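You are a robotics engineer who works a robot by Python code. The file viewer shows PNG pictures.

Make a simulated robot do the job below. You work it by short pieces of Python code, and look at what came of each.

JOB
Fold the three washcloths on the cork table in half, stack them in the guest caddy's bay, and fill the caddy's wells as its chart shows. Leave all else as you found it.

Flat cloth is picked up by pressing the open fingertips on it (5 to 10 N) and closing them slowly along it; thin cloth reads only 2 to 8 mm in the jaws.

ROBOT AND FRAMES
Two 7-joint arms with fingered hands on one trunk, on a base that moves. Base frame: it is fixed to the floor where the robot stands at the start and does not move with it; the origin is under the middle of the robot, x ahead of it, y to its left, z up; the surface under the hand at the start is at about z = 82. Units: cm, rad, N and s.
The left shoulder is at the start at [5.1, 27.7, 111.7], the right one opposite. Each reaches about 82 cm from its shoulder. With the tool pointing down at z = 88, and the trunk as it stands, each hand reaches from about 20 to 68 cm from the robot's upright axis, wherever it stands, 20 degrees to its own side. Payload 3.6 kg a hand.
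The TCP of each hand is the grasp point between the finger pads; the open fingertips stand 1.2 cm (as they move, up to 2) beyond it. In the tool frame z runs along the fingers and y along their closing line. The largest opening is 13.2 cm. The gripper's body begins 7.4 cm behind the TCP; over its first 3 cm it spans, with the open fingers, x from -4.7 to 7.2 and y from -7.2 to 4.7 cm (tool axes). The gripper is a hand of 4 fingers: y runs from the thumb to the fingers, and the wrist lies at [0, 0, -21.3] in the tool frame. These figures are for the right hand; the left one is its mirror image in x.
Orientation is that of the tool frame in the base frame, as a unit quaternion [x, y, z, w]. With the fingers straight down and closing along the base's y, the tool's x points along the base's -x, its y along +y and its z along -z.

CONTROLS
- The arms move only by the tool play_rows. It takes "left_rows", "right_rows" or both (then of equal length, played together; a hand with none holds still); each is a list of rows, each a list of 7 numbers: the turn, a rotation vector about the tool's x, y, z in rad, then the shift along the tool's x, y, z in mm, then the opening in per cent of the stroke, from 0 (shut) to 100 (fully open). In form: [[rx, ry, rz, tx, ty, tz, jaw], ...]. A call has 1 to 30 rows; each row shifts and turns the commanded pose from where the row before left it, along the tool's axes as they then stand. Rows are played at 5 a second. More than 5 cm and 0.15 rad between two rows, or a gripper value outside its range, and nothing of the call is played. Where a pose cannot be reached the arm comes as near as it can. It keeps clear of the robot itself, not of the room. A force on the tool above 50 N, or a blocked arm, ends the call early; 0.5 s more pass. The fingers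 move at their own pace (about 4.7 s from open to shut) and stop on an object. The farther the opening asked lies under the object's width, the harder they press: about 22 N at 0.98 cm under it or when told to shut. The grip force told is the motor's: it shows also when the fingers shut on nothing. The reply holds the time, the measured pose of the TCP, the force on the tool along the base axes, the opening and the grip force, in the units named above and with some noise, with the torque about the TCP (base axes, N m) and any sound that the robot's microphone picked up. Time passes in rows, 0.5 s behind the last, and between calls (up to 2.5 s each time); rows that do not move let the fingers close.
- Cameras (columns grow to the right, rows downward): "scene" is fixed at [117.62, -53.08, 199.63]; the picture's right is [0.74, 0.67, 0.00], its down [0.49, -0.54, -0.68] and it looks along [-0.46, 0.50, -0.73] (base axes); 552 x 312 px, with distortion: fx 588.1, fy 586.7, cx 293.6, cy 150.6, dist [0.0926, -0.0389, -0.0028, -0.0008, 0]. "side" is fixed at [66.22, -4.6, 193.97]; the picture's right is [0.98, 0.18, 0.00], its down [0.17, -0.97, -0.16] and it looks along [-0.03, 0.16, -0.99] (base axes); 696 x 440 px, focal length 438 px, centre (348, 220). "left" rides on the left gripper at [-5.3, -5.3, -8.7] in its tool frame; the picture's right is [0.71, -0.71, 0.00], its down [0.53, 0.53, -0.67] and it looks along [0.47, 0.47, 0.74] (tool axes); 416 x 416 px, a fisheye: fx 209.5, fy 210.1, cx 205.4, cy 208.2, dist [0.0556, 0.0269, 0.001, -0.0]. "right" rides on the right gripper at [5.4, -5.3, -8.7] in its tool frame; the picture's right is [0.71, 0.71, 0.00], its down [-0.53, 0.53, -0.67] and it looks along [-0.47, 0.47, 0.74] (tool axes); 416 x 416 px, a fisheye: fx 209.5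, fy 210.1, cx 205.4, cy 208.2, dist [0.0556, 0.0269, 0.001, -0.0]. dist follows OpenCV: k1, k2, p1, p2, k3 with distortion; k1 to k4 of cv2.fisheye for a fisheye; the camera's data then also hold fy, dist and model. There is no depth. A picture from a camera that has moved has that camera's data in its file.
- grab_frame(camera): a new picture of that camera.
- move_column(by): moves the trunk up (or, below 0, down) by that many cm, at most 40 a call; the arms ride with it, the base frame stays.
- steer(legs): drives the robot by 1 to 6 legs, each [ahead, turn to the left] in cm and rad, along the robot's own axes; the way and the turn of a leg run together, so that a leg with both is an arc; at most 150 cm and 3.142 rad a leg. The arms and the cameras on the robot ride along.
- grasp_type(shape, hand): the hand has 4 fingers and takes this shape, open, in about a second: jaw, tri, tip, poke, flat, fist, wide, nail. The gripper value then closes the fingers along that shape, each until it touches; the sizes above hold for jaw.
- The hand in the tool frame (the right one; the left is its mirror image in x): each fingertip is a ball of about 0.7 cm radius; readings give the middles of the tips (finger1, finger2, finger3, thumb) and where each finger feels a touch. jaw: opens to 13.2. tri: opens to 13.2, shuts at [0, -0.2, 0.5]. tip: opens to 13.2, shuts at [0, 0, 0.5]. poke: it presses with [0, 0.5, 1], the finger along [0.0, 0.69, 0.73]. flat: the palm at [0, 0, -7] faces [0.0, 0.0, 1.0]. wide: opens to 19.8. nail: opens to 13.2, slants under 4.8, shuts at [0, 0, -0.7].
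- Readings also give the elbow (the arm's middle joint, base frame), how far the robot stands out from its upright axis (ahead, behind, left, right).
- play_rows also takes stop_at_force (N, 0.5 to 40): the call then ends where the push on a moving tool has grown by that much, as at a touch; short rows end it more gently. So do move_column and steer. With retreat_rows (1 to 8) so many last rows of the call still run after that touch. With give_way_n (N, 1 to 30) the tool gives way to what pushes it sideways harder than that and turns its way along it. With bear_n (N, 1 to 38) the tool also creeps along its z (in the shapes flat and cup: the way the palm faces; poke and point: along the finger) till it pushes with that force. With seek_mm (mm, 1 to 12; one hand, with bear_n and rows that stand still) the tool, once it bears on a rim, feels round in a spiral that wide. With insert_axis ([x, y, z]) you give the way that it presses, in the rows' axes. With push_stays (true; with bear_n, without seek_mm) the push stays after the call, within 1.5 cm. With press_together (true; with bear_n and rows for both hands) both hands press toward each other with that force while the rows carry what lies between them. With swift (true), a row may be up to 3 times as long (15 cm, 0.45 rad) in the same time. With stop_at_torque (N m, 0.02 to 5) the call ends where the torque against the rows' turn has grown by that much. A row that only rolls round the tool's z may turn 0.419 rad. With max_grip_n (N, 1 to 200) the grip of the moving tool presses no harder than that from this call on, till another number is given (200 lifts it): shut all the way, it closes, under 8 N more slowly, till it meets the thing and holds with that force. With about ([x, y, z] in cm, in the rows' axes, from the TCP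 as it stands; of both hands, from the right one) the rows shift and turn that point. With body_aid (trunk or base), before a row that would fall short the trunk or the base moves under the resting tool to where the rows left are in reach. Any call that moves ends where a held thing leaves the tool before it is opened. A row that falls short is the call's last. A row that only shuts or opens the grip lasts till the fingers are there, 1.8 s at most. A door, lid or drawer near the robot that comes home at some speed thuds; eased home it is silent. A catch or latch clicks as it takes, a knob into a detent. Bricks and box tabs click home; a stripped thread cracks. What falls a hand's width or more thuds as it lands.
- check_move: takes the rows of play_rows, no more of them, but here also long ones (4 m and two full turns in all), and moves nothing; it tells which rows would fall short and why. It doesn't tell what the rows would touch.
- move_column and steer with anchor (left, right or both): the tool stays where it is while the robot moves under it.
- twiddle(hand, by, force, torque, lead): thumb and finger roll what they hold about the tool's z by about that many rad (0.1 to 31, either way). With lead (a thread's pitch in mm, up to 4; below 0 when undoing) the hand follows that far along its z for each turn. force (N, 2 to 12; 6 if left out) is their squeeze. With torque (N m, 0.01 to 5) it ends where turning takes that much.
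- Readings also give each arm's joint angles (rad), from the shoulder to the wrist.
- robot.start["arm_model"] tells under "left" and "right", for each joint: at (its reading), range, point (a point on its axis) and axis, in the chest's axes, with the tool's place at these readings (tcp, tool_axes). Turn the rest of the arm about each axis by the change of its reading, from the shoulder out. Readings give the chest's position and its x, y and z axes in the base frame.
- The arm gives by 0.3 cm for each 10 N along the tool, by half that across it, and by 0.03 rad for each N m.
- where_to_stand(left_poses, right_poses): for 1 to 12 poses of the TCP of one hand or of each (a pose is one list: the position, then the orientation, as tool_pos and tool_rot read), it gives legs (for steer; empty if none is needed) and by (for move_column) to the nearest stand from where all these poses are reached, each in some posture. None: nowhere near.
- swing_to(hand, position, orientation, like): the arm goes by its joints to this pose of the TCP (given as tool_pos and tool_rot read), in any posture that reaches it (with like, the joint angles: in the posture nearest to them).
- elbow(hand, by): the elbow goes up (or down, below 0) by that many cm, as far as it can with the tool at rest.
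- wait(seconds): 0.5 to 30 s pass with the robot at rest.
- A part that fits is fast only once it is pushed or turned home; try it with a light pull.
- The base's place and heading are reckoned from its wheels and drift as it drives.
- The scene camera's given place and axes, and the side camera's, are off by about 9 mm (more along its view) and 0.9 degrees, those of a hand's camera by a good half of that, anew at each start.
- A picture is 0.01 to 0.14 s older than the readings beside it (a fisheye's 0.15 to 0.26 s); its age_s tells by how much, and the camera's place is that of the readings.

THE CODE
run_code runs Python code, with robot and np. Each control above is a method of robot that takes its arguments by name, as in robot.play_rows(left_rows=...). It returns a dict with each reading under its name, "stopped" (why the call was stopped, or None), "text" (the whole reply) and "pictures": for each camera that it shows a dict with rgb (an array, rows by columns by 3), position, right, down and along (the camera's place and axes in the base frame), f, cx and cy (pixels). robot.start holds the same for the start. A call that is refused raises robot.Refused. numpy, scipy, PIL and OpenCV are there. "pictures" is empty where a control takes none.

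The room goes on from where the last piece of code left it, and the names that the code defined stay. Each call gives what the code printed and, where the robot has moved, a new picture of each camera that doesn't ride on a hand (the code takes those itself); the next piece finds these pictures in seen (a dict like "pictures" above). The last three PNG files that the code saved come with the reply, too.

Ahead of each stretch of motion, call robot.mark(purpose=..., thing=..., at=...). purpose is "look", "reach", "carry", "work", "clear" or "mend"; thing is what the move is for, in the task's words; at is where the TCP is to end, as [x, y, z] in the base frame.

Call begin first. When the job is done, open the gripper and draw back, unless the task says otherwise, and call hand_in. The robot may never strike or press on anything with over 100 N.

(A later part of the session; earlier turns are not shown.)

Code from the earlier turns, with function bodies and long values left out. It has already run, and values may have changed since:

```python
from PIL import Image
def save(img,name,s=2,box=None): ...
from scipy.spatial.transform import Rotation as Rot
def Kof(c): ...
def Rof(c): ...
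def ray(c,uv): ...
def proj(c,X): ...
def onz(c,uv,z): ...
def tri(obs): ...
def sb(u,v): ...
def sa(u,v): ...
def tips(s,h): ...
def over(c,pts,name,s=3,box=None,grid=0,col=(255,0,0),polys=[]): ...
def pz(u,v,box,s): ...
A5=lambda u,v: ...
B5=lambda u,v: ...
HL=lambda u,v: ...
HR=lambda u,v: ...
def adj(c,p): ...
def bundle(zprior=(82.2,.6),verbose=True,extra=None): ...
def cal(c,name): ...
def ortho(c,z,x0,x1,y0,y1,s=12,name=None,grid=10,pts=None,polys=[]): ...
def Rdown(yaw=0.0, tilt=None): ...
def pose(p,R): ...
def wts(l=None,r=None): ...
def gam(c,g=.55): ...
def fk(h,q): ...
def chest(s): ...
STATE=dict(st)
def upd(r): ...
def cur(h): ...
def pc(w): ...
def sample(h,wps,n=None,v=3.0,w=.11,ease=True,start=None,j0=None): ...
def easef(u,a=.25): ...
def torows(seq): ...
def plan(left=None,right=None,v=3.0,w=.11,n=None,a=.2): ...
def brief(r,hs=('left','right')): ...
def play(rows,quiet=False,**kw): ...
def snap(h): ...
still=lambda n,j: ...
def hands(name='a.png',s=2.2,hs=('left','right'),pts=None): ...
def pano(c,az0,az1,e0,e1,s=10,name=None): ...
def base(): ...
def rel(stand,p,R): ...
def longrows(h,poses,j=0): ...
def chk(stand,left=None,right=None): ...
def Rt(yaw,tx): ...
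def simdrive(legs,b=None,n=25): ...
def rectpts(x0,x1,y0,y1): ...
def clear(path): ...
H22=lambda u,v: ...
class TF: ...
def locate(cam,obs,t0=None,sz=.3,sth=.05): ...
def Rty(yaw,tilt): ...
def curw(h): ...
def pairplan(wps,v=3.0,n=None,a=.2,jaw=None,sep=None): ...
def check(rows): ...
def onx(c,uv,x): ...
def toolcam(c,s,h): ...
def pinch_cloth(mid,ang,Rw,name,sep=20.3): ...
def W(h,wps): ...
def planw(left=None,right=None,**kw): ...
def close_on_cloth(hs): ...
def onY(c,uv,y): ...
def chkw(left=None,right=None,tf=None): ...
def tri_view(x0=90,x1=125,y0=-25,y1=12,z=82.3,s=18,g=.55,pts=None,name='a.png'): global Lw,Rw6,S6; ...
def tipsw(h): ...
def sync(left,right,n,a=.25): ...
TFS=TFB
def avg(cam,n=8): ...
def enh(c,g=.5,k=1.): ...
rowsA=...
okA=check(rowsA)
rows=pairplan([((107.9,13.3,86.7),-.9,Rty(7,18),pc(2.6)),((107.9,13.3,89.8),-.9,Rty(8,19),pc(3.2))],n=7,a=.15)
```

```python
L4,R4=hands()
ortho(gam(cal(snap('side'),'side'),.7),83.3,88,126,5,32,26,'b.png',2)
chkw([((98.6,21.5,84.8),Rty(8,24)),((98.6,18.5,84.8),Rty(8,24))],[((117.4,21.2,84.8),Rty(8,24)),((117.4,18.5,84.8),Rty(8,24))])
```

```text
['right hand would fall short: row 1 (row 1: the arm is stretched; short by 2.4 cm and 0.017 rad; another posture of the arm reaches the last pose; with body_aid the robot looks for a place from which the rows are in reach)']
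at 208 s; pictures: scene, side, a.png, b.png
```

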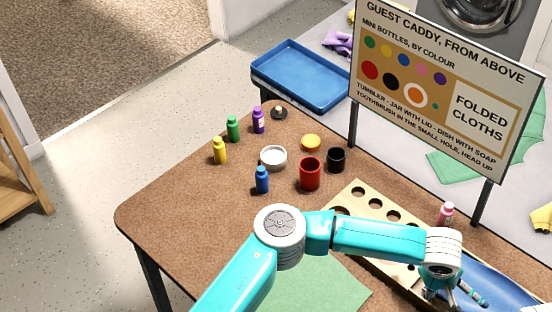

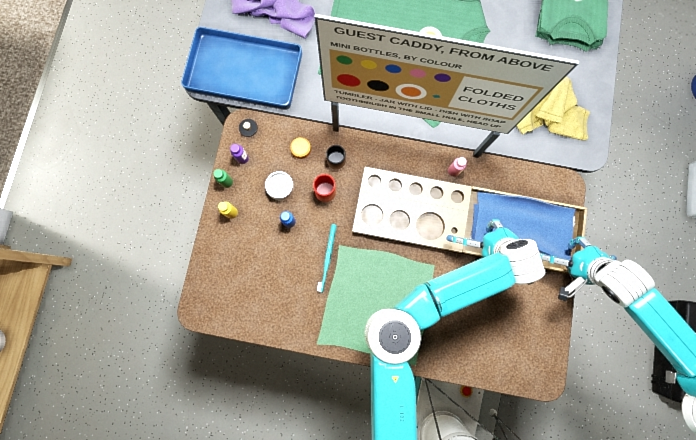

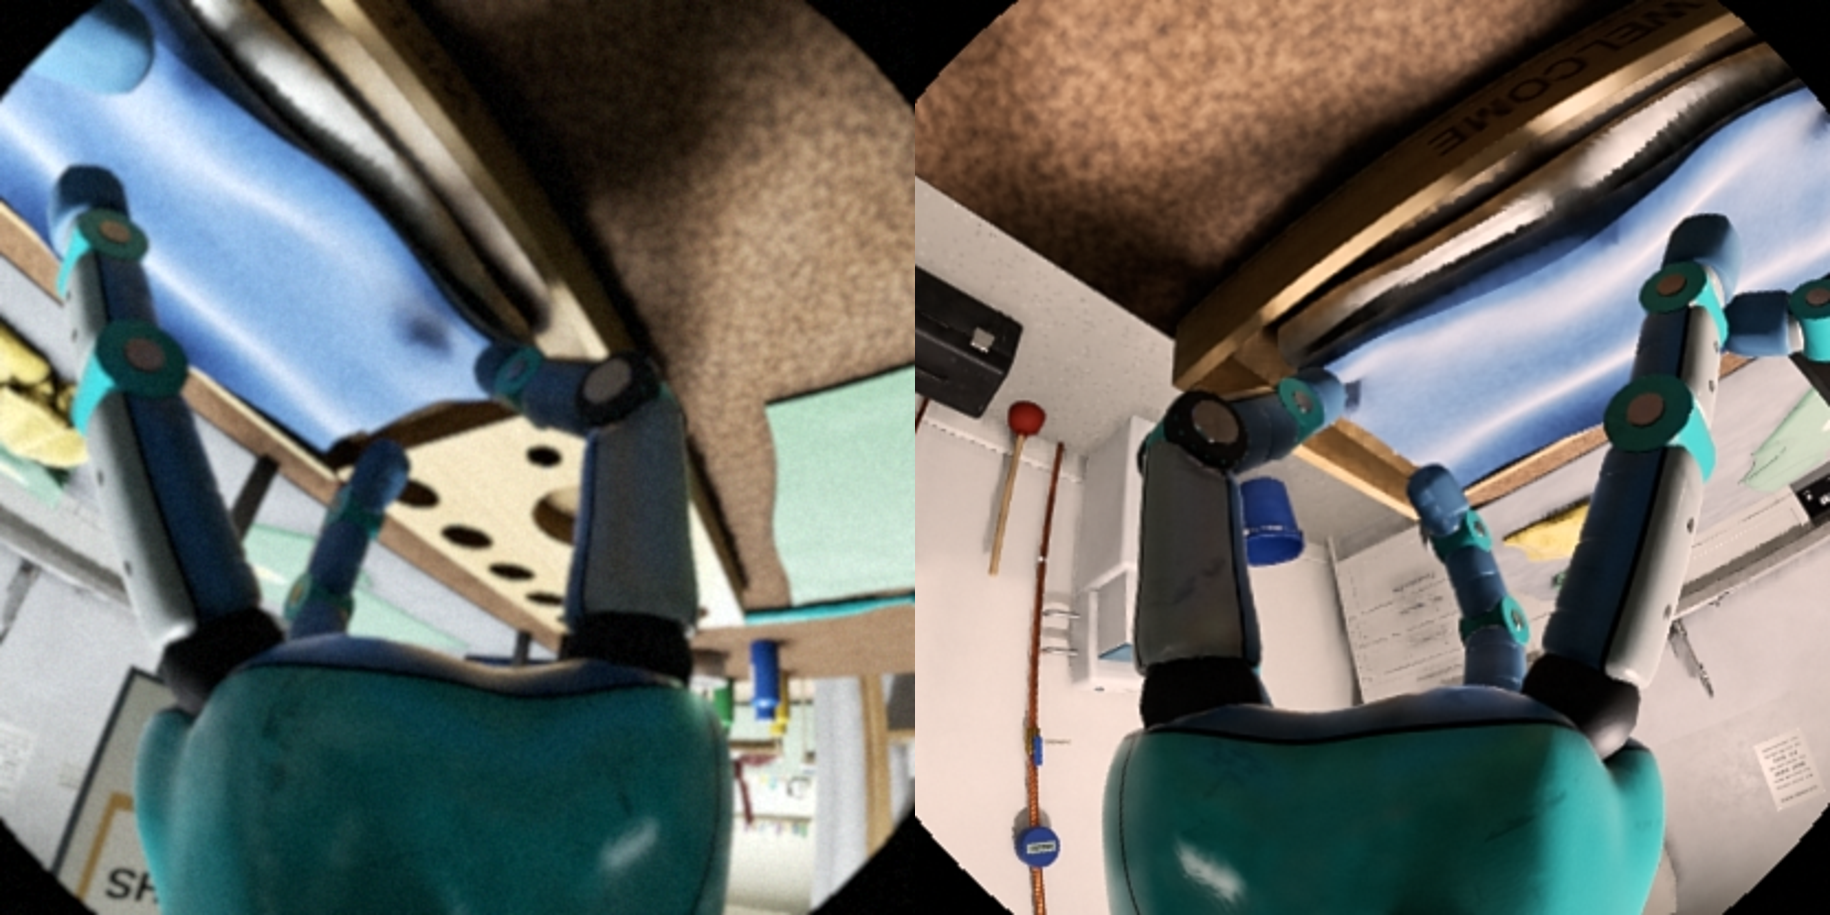

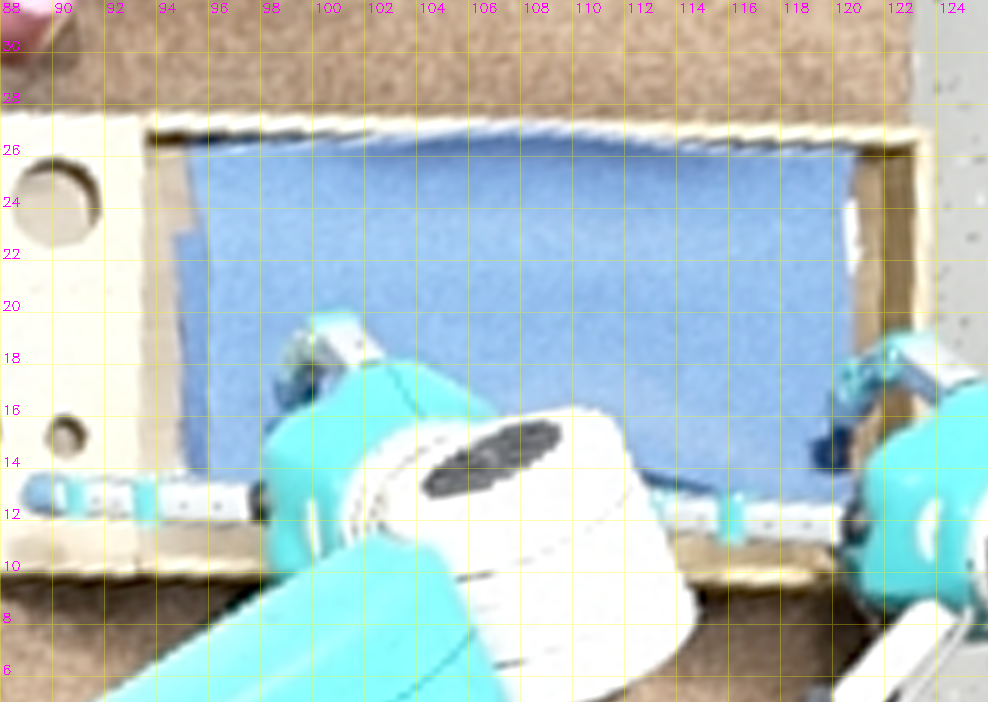

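```python
RL=Rot.from_euler('y',np.radians(4))*Rty(8,30); RR=Rty(8,30)
print(RL.apply([9.4,0,0]))
robot.mark(purpose='work',thing='blue washcloth: stroke its upper layer back so the edges meet',at=list(TFS['left'].o((98,18,84.8))))
rows=sync([((98,19,88.5),RL,pc(.8)),((98,20.6,85.7),RL,0)],[((118,18.7,88.5),RR,pc(.8)),((118,20.3,85.7),RR,0)],n=10)
if check(rows):
    r=play(rows,quiet=True)
    r=play({'left_rows':still(7,0),'right_rows':still(7,0)},bear_n=2.5); print(r['left_fingertips'],r['right_fingertips'])
    def wrows(h,d,n,j): 
        v=cur(h)[1].inv().apply(np.array(d,float))*10/n; return [[0,0,0,*map(float,v),j]]*n
    r=play({h+'_rows':wrows(h,(0,-1.3,0),5,0) for h in('left','right')},bear_n=2.5)
    L4,R4=hands(); ortho(gam(cal(snap('side'),'side'),.7),83.3,88,126,5,32,26,'b.png',2)
```

```text
[-9.29 -1.31  0.65]
['every row is in reach']
t 212.5 stopped: None
  left pos [96.67, 21.57, 85.53] rot [-0.062, 0.961, 0.263, -0.052] F [1.2, -0.2, 2.2] w 0.0 gf 22.4 elb [80.09, -10.11, 108.81]
  right pos [117.2, 21.01, 85.91] rot [-0.07, 0.963, 0.258, -0.02] F [-0.1, 0.3, 1.5] w 0.0 gf 22.0 elb [133.01, -14.69, 106.9]
  + left_mean force [0.71, -0.31, 1.6]
  + right_mean force [-0.32, 0.04, 1.34]
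  + left joints allow a turn about the tool's z of [1.047, -5.411]
  + right joints allow a turn about the tool's z of [2.443, -3.491]
[[-8.18, -0.03, 0.1], [-0.01, 0.42, 0.83], [7.63, 0.0, 0.43], [0.03, -0.23, 0.48]] [[8.08, 0.01, 0.23], [-0.02, 0.39, 0.83], [-7.55, 0.04, 0.3], [0.02, -0.19, 0.59]]
t 213.9 stopped: None
  left pos [96.56, 20.59, 85.36] rot [-0.062, 0.961, 0.264, -0.053] F [0.9, 1.8, 4.4] w 0.0 gf 22.0 elb [79.1, -10.2, 108.92]
  right pos [117.13, 19.87, 85.6] rot [-0.07, 0.963, 0.259, -0.02] F [-0.9, 1.0, 2.4] w 0.0 gf 22.8 elb [135.0, -14.61, 106.42]
  + left_touch [None, None, [7.53, -0.28, 0.96], None]
  + left joints allow a turn about the tool's z of [1.047, -5.411]
  + right joints allow a turn about the tool's z of [2.443, -3.665]
at 214 s; pictures: scene, side, a.png, b.png
```

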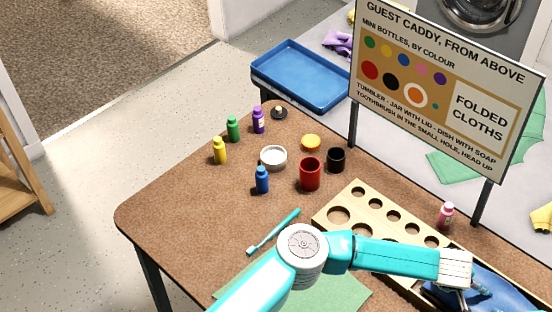

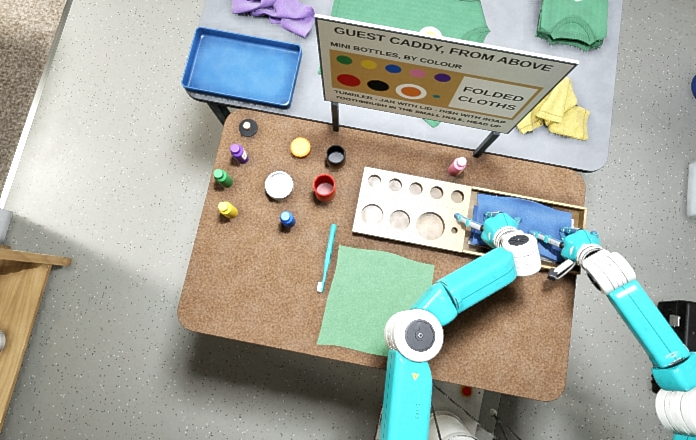

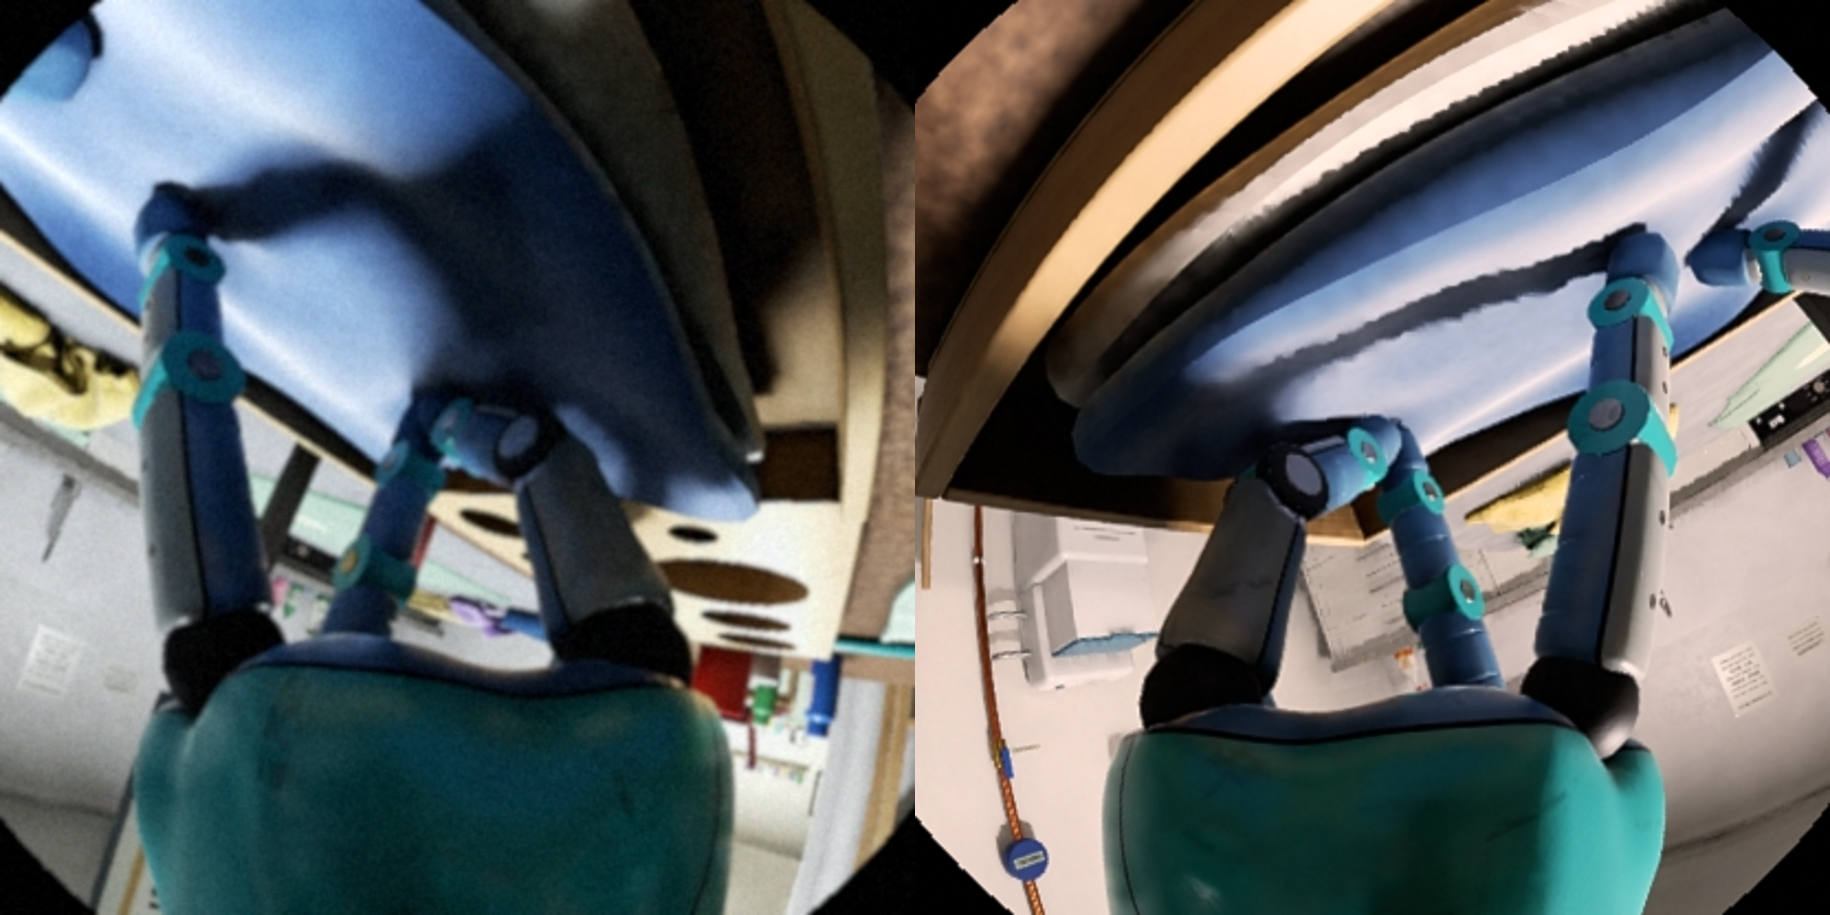

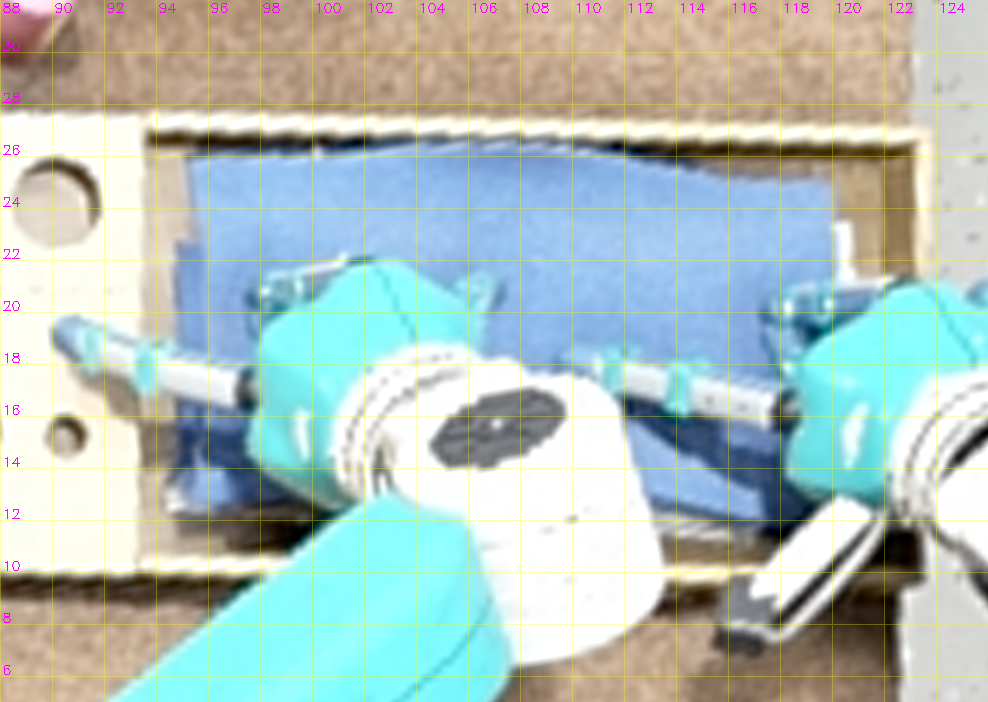

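```python
robot.mark(purpose='mend',thing='blue washcloth: edges 3 cm apart, take it out by its fold',at=list(TFS['left'].o((97.8,13.3,86))))
rows=sync([((97.9,19.3,87.6),RL,pc(.3)),((97.8,13.6,89),Rty(8,16),pc(3.2))],[((117.9,19,87.6),RR,pc(.3)),((117.7,13.1,89),Rty(8,16),pc(3.2))],n=10)
r=play(rows)
```

```text
t 216.6 stopped: None
  left pos [96.47, 14.48, 88.81] rot [-0.068, 0.988, 0.138, -0.008] F [0.3, 0.1, -0.2] w 3.08 gf 0.1 elb [75.6, -10.61, 111.11]
  right pos [117.05, 13.73, 89.21] rot [-0.07, 0.988, 0.139, -0.009] F [-0.2, -0.2, 0.4] w 3.15 gf 0.0 elb [136.58, -14.2, 108.62]
  + left joints allow a turn about the tool's z of [0.873, -5.411]
  + right joints allow a turn about the tool's z of [2.443, -3.665]
at 217 s; pictures: scene, side
```

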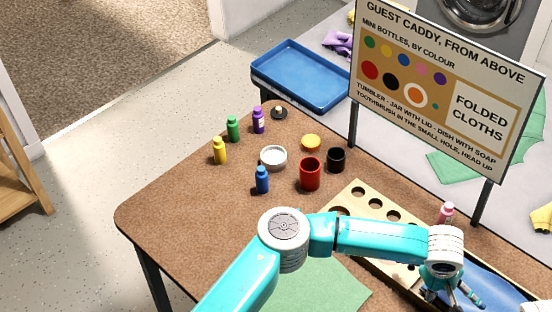

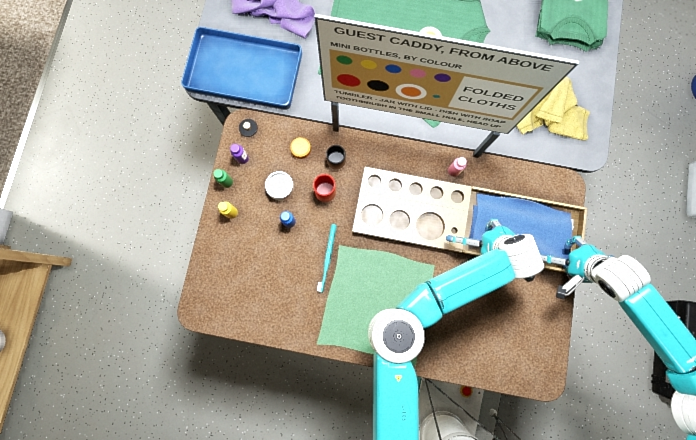

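```python
La,Ra=avg('left',6),avg('right',6)
Lw=TFS['left'].cam(cal(enh(La,.5,1.3),'left')); Rw6=TFS['right'].cam(cal(enh(Ra,.5,1.3),'right'))
Image.fromarray(np.hstack([over(Lw,None,None,4,(70,0,310,240),10),over(Rw6,None,None,4,(100,0,340,240),10)])).save('a.png')
Sa=cal(enh(avg('side',4),.7),'side'); Ca=cal(enh(avg('scene',4),.6),'scene')
ortho(Sa,84.2,88,126,5,32,26,'b.png',2); over(Ca,None,'c.png',10,(410,230,552,312),10)
print(Lw['position'],Rw6['position'])
```

```text
[104.04   6.33  96.3 ] [113.31   4.08  96.01]
at 217 s; pictures: a.png, b.png, c.png
```

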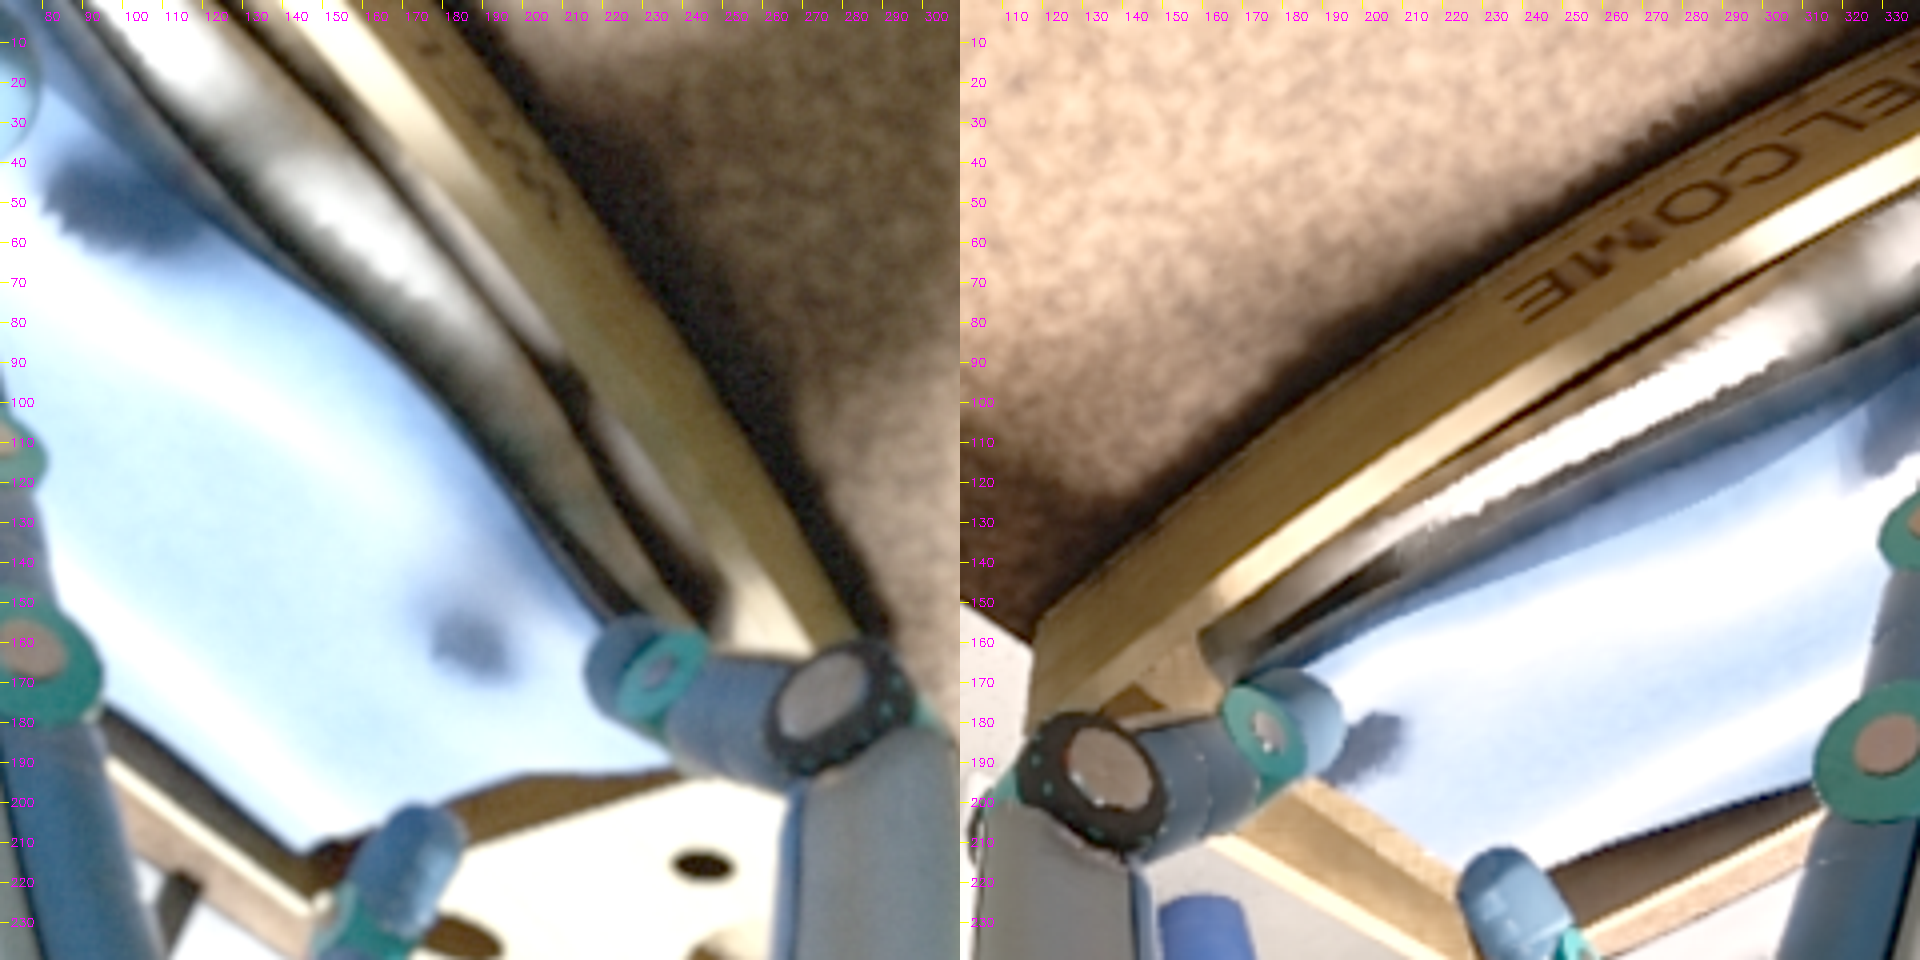

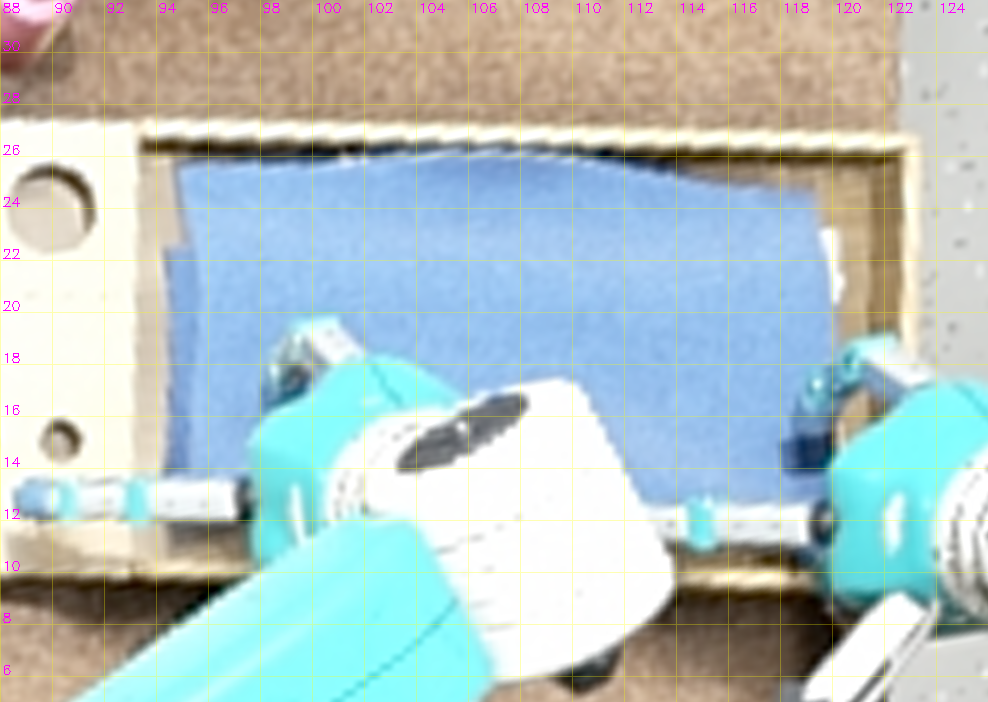

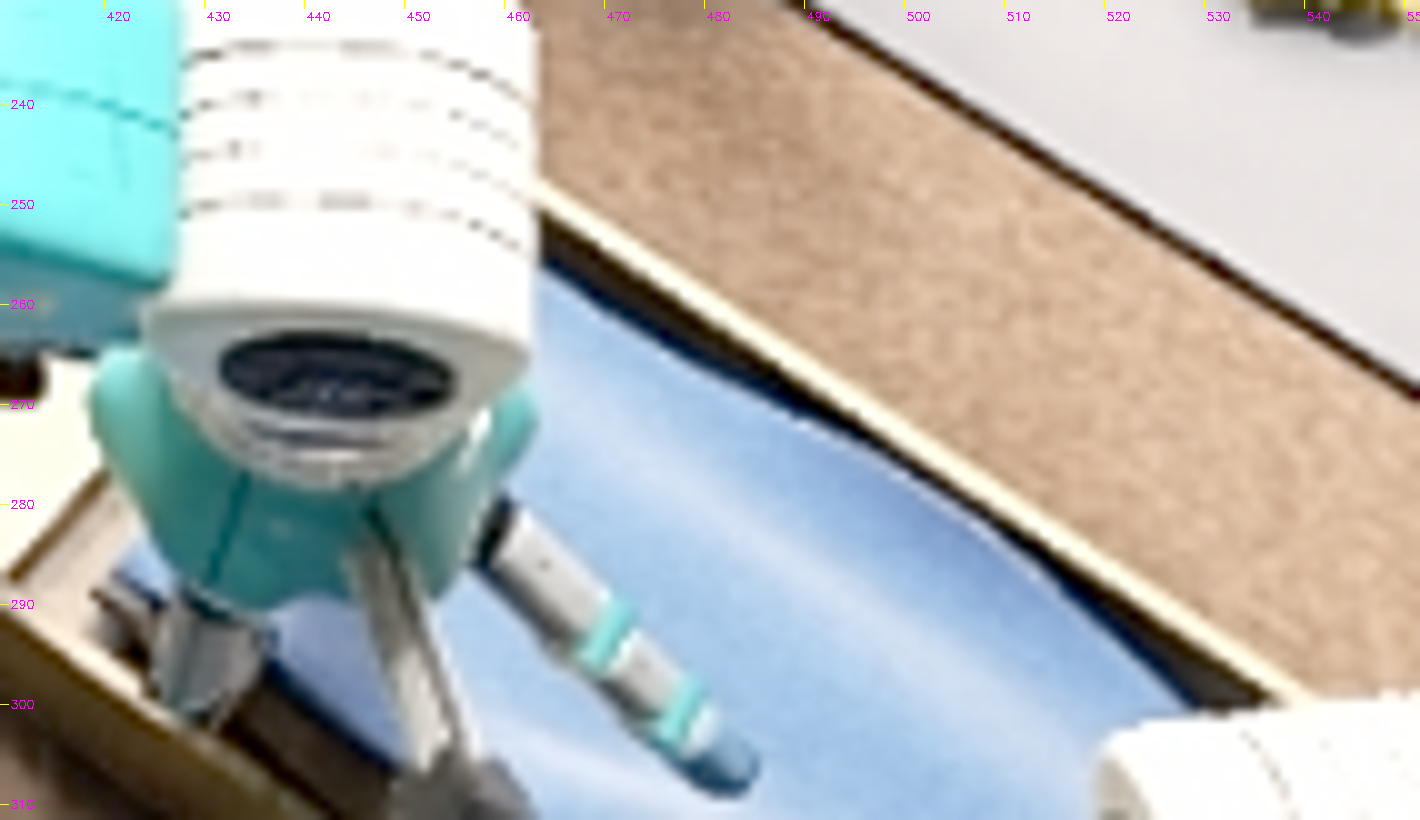

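```python
import inspect
ps=hands('a.png')
S=cal(snap('side'),'side'); C=cal(snap('scene'),'scene')
Image.fromarray(S['rgb']).resize((1392,880),Image.BICUBIC).save('b.png')
Image.fromarray(C['rgb']).resize((1380,780),Image.BICUBIC).save('c.png')
print(curw('left')[0],curw('right')[0],base())
print({k:v for k,v in STATE.items() if k not in('pictures','text')})
```

```text
[97.82 13.58 88.81] [117.75  13.13  88.91] [109.57 -48.12   1.5 ]
{'stopped': None, 'time_s': 216.6, 'left_tool_pos': [96.47, 14.48, 88.81], 'left_tool_rot': [-0.068, 0.988, 0.138, -0.008], 'left_contact_force': [0.3, 0.1, -0.2], 'left_wrist_torque': [-0.02, 0.05, 0.02], 'left_gripper_width': 3.08, 'left_gripper_force': 0.1, 'left_shape': 'tip', 'left_fingertips': [[-9.21, -0.03, -0.58], [0.0, 2.16, 0.54], [9.61, -0.02, -0.91], [0.0, -2.18, 0.52]], 'left_joint angles': [1.484, 0.674, -1.297, 1.255, -1.817, 1.384, -2.026], 'left_elbow': [75.6, -10.61, 111.11], 'right_tool_pos': [117.05, 13.73, 89.21], 'right_tool_rot': [-0.07, 0.988, 0.139, -0.009], 'right_contact_force': [-0.2, -0.2, 0.4], 'right_wrist_torque': [0.01, -0.03, -0.01], 'right_gripper_width': 3.15, 'right_gripper_force': 0.0, 'right_shape': 'tip', 'right_fingertips': [[9.25, 0.06, -0.59], [-0.02, 2.14, 0.51], [-9.63, -0.02, -0.97], [-0.02, -2.19, 0.59]], 'right_joint angles': [1.504, 0.267, -1.086, 0.888, 1.183, -1.419, 0.672], 'right_elbow': [136.58, -14.2, 108.62], 'trunk travel left (down, up)': [-37.8, 29.8], 'robot x, y, heading': [109.57, -48.12, 1.498], 'stands out': [67.0, 26.0, 43.0, 34.0], 'chest position': [109.59, -47.23, 110.03], 'chest axes': [[0.0746, 0.996, -0.0493], [-0.9972, 0.0747, 0.0001], [0.0038, 0.0491, 0.9988]], 'arm_model': {'left': {'at': [1.48545, 1.49191, -1.13516, 1.76697, -1.30551, 1.71618, -0.92485], 'range':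 [[-1.15192, 2.96706], [-0.40143, 2.56563], [-2.56563, 2.56563], [0.03491, 2.51327], [-2.86234, 2.86234], [-2.00713, 2.00713], [-3.00197, 3.00197]], 'point': [[1.89, 21.45, 0.15], [3.9, 27.71, 1.91], [7.34, 36.11, 4.2], [17.94, 54.46, 10.23], [26.74, 51.35, 12.75], [42.14, 39.79, 16.32], [42.4, 39.79, 10.83]], 'axis': [[0.0003, -0.9553, -0.2956], [0.0843, -0.2945, 0.9519], [-0.3683, -0.8969, -0.2448], [0.3142, 0.1277, -0.9407], [-0.7864, 0.5902, -0.1825], [0.5956, 0.8027, 0.0292], [-0.0481, -0.0007, 0.9988]], 'slides': [False, False, False, False, False, False, False], 'tcp': [43.16, 39.8, -4.94], 'tool_axes': [[-0.9988, -0.007, -0.0481], [-0.007, 1.0, 0.0004], [0.0481, 0.0007, -0.9988]]}, 'right': {'at': [1.91026, 0.53861, -1.15401, 1.71548, 1.93435, -1.68756, 0.06318], 'range': [[-1.15192, 2.96706], [-0.40143, 2.56563], [-2.56563, 2.56563], [0.03491, 2.51327], [-2.86234, 2.86234], [-2.00713, 2.00713], [-3.00197, 3.00197]], 'point': [[1.89, -21.46, 0.15], [3.79, -27.47, 2.71], [12.36, -28.69, 6.26], [32.56, -28.67, 15.05], [34.65, -19.5, 17.27], [33.4, -0.08, 19.52], [33.68, -0.07, 14.02]], 'axis': [[-0.0003, -0.9554, 0.2955], [0.3338, -0.2786, -0.9005], [0.9159, -0.1301, 0.3797], [-0.3955, -0.1304, 0.9092], [-0.0639, 0.9914, 0.1144], [0.997, 0.0584, 0.0509], [0.0509, 0.0011, -0.9987]], 'slides': [False, False, False, False, False, False, False], 'tcp': [34.48, -0.06, -1.75], 'tool_axes': [[-0.9987, 0.0048, -0.0509], [0.0047, 1.0, 0.0013], [0.0509, 0.0011, -0.9987]]}}, "left joints allow a turn about the tool's z of": [0.873, -5.411], "right joints allow a turn about the tool's z of": [2.443, -3.665], 'left_mean force': [0.71, -0.31, 1.6], 'right_mean force': [-0.32, 0.04, 1.34], 'cut short': 'leg 3', 'stopped in row 2 (left hand)': 'the held thing left the tool; the commanded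 pose is now the measured one', 'stopped in row 4 (right hand)': 'the held thing left the tool; the commanded pose is now the measured one', 'left_touch': [None, None, [7.53, -0.28, 0.96], None]}
at 217 s; pictures: a.png, b.png, c.png
```

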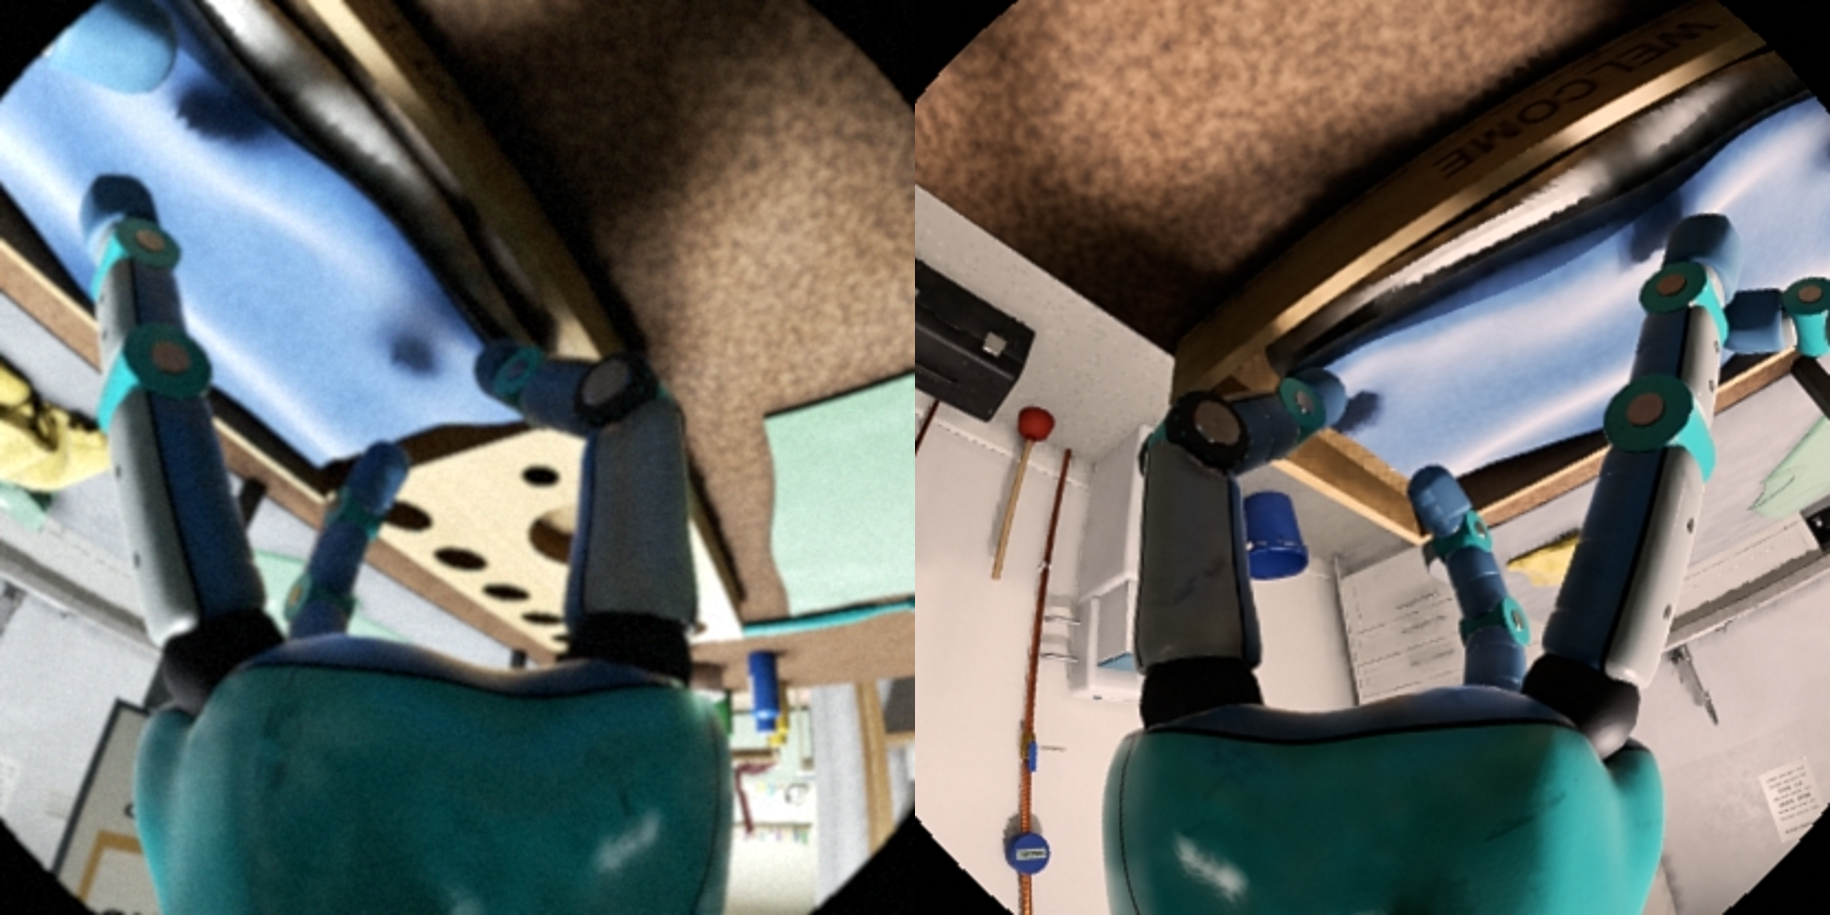

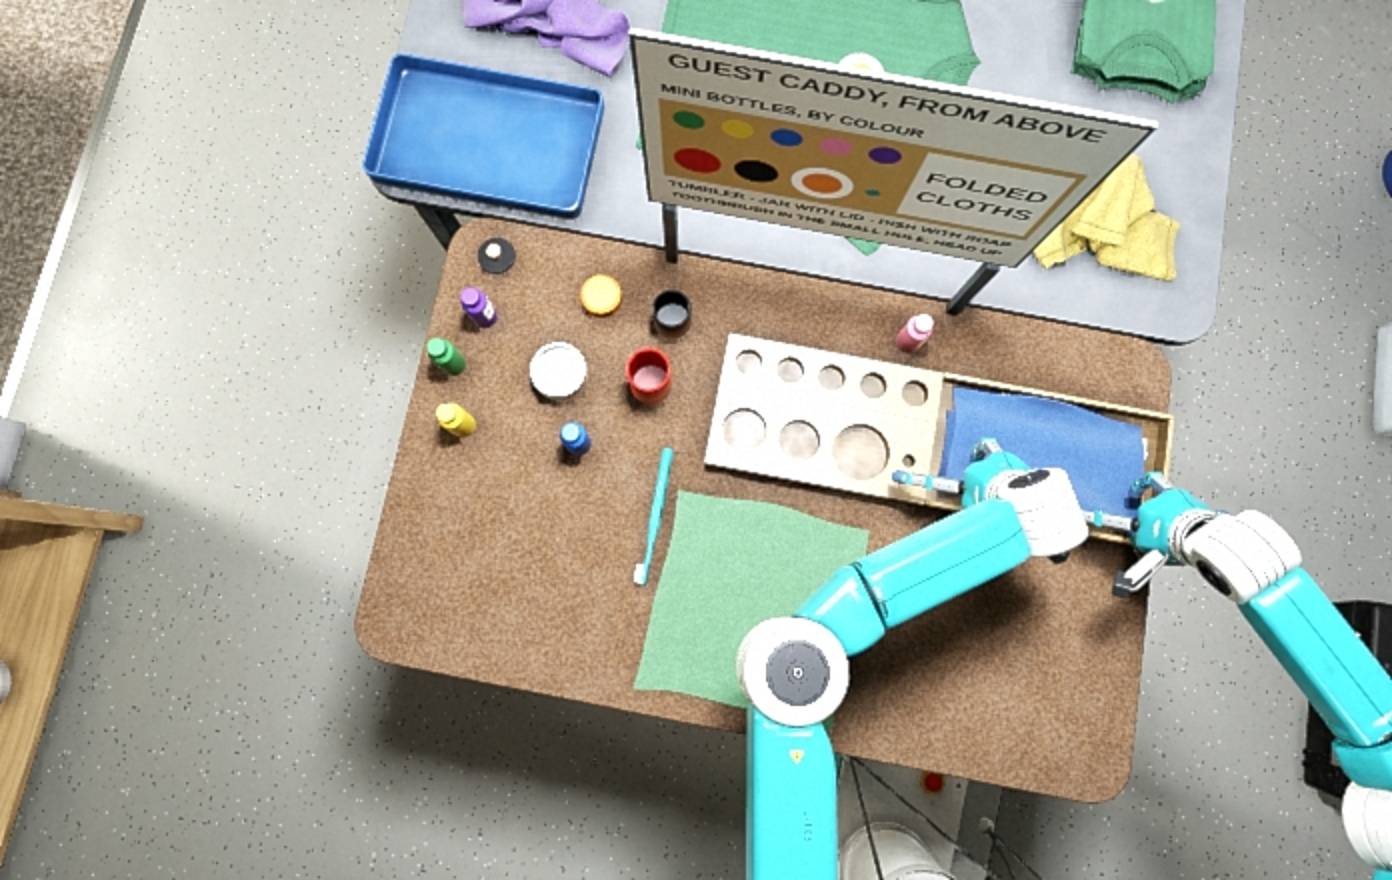

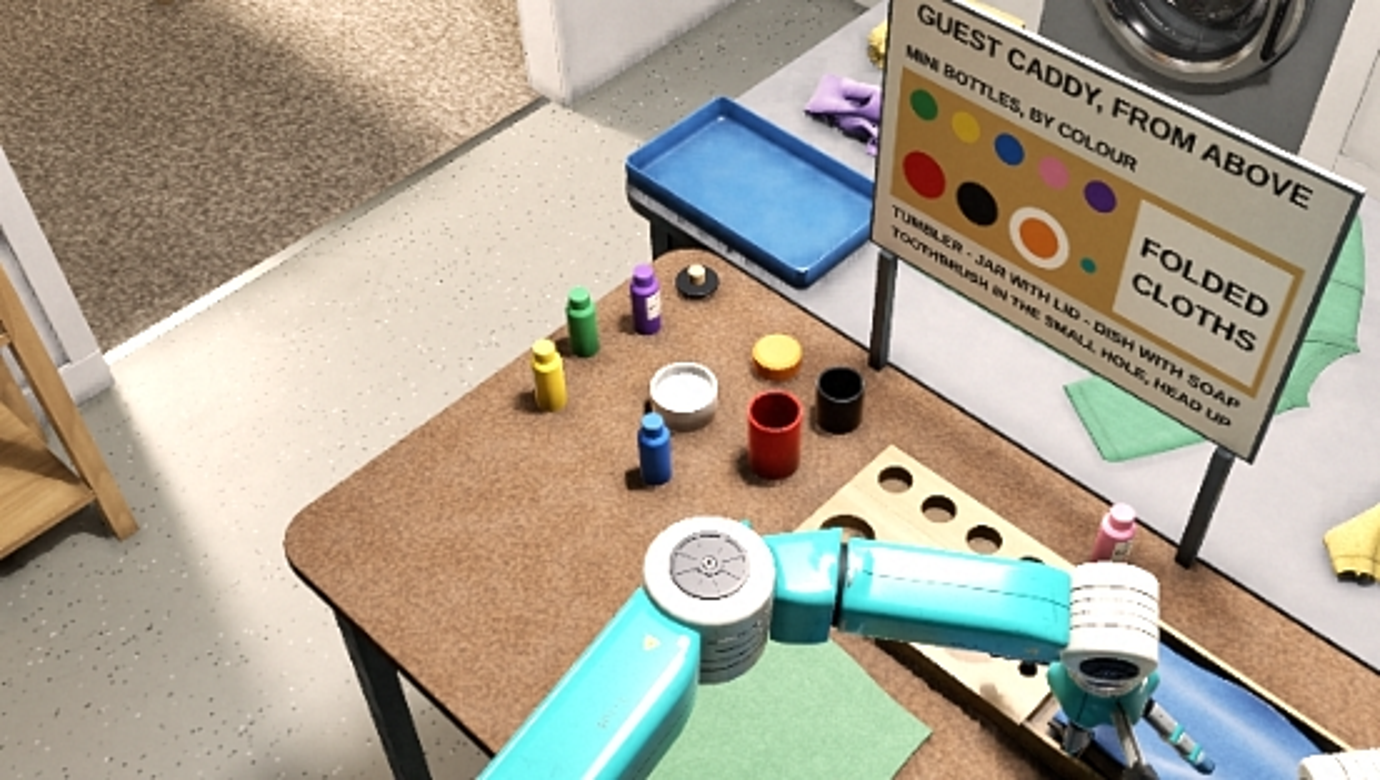

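```python
R16=Rty(8,16)
rows=sync([((97.8,13.5,85.6),R16)],[((117.7,13.1,85.6),R16)],7)
if check(rows):
    robot.mark(purpose='mend',thing='blue washcloth',at=[97.8,13.5,85.6])
    r=play(rows,stop_at_force=4)
    print(tipsw('left').round(2),tipsw('right').round(2))
    ps=hands('a.png')
```

```text
['every row is in reach']
t 218.6 stopped: stopped in row 7 (right hand): the force on the tool changed by as much as was asked; the commanded pose now lies on the row's line, as far along as the tool got
  left pos [96.41, 14.46, 86.29] rot [-0.068, 0.988, 0.138, -0.009] F [0.3, 1.2, 0.4] w 3.22 gf 0.1 elb [75.72, -10.6, 109.91]
  right pos [116.98, 13.79, 86.76] rot [-0.07, 0.988, 0.139, -0.009] F [-0.1, 2.9, 2.7] w 3.18 gf 0.1 elb [136.31, -14.41, 107.2]
  + left_touch [None, None, None, [0.07, -3.17, 0.1]]
  + right_touch [None, None, None, [0.06, -3.03, 0.32]]
  + left joints allow a turn about the tool's z of [0.873, -5.411]
  + right joints allow a turn about the tool's z of [2.443, -3.665]
  + stopped in row 7 (right hand) the force on the tool changed by as much as was asked; the commanded pose now lies on the row's line, as far along as the tool got
[[106.91  14.63  86.85]
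 [ 97.46  15.76  86.36]
 [ 88.28  11.98  87.15]
 [ 98.03  11.62  85.19]] [[108.54  11.78  87.03]
 [117.39  15.37  86.56]
 [127.25  14.26  87.4 ]
 [118.    11.33  85.4 ]]
at 219 s; pictures: scene, side, a.png
```

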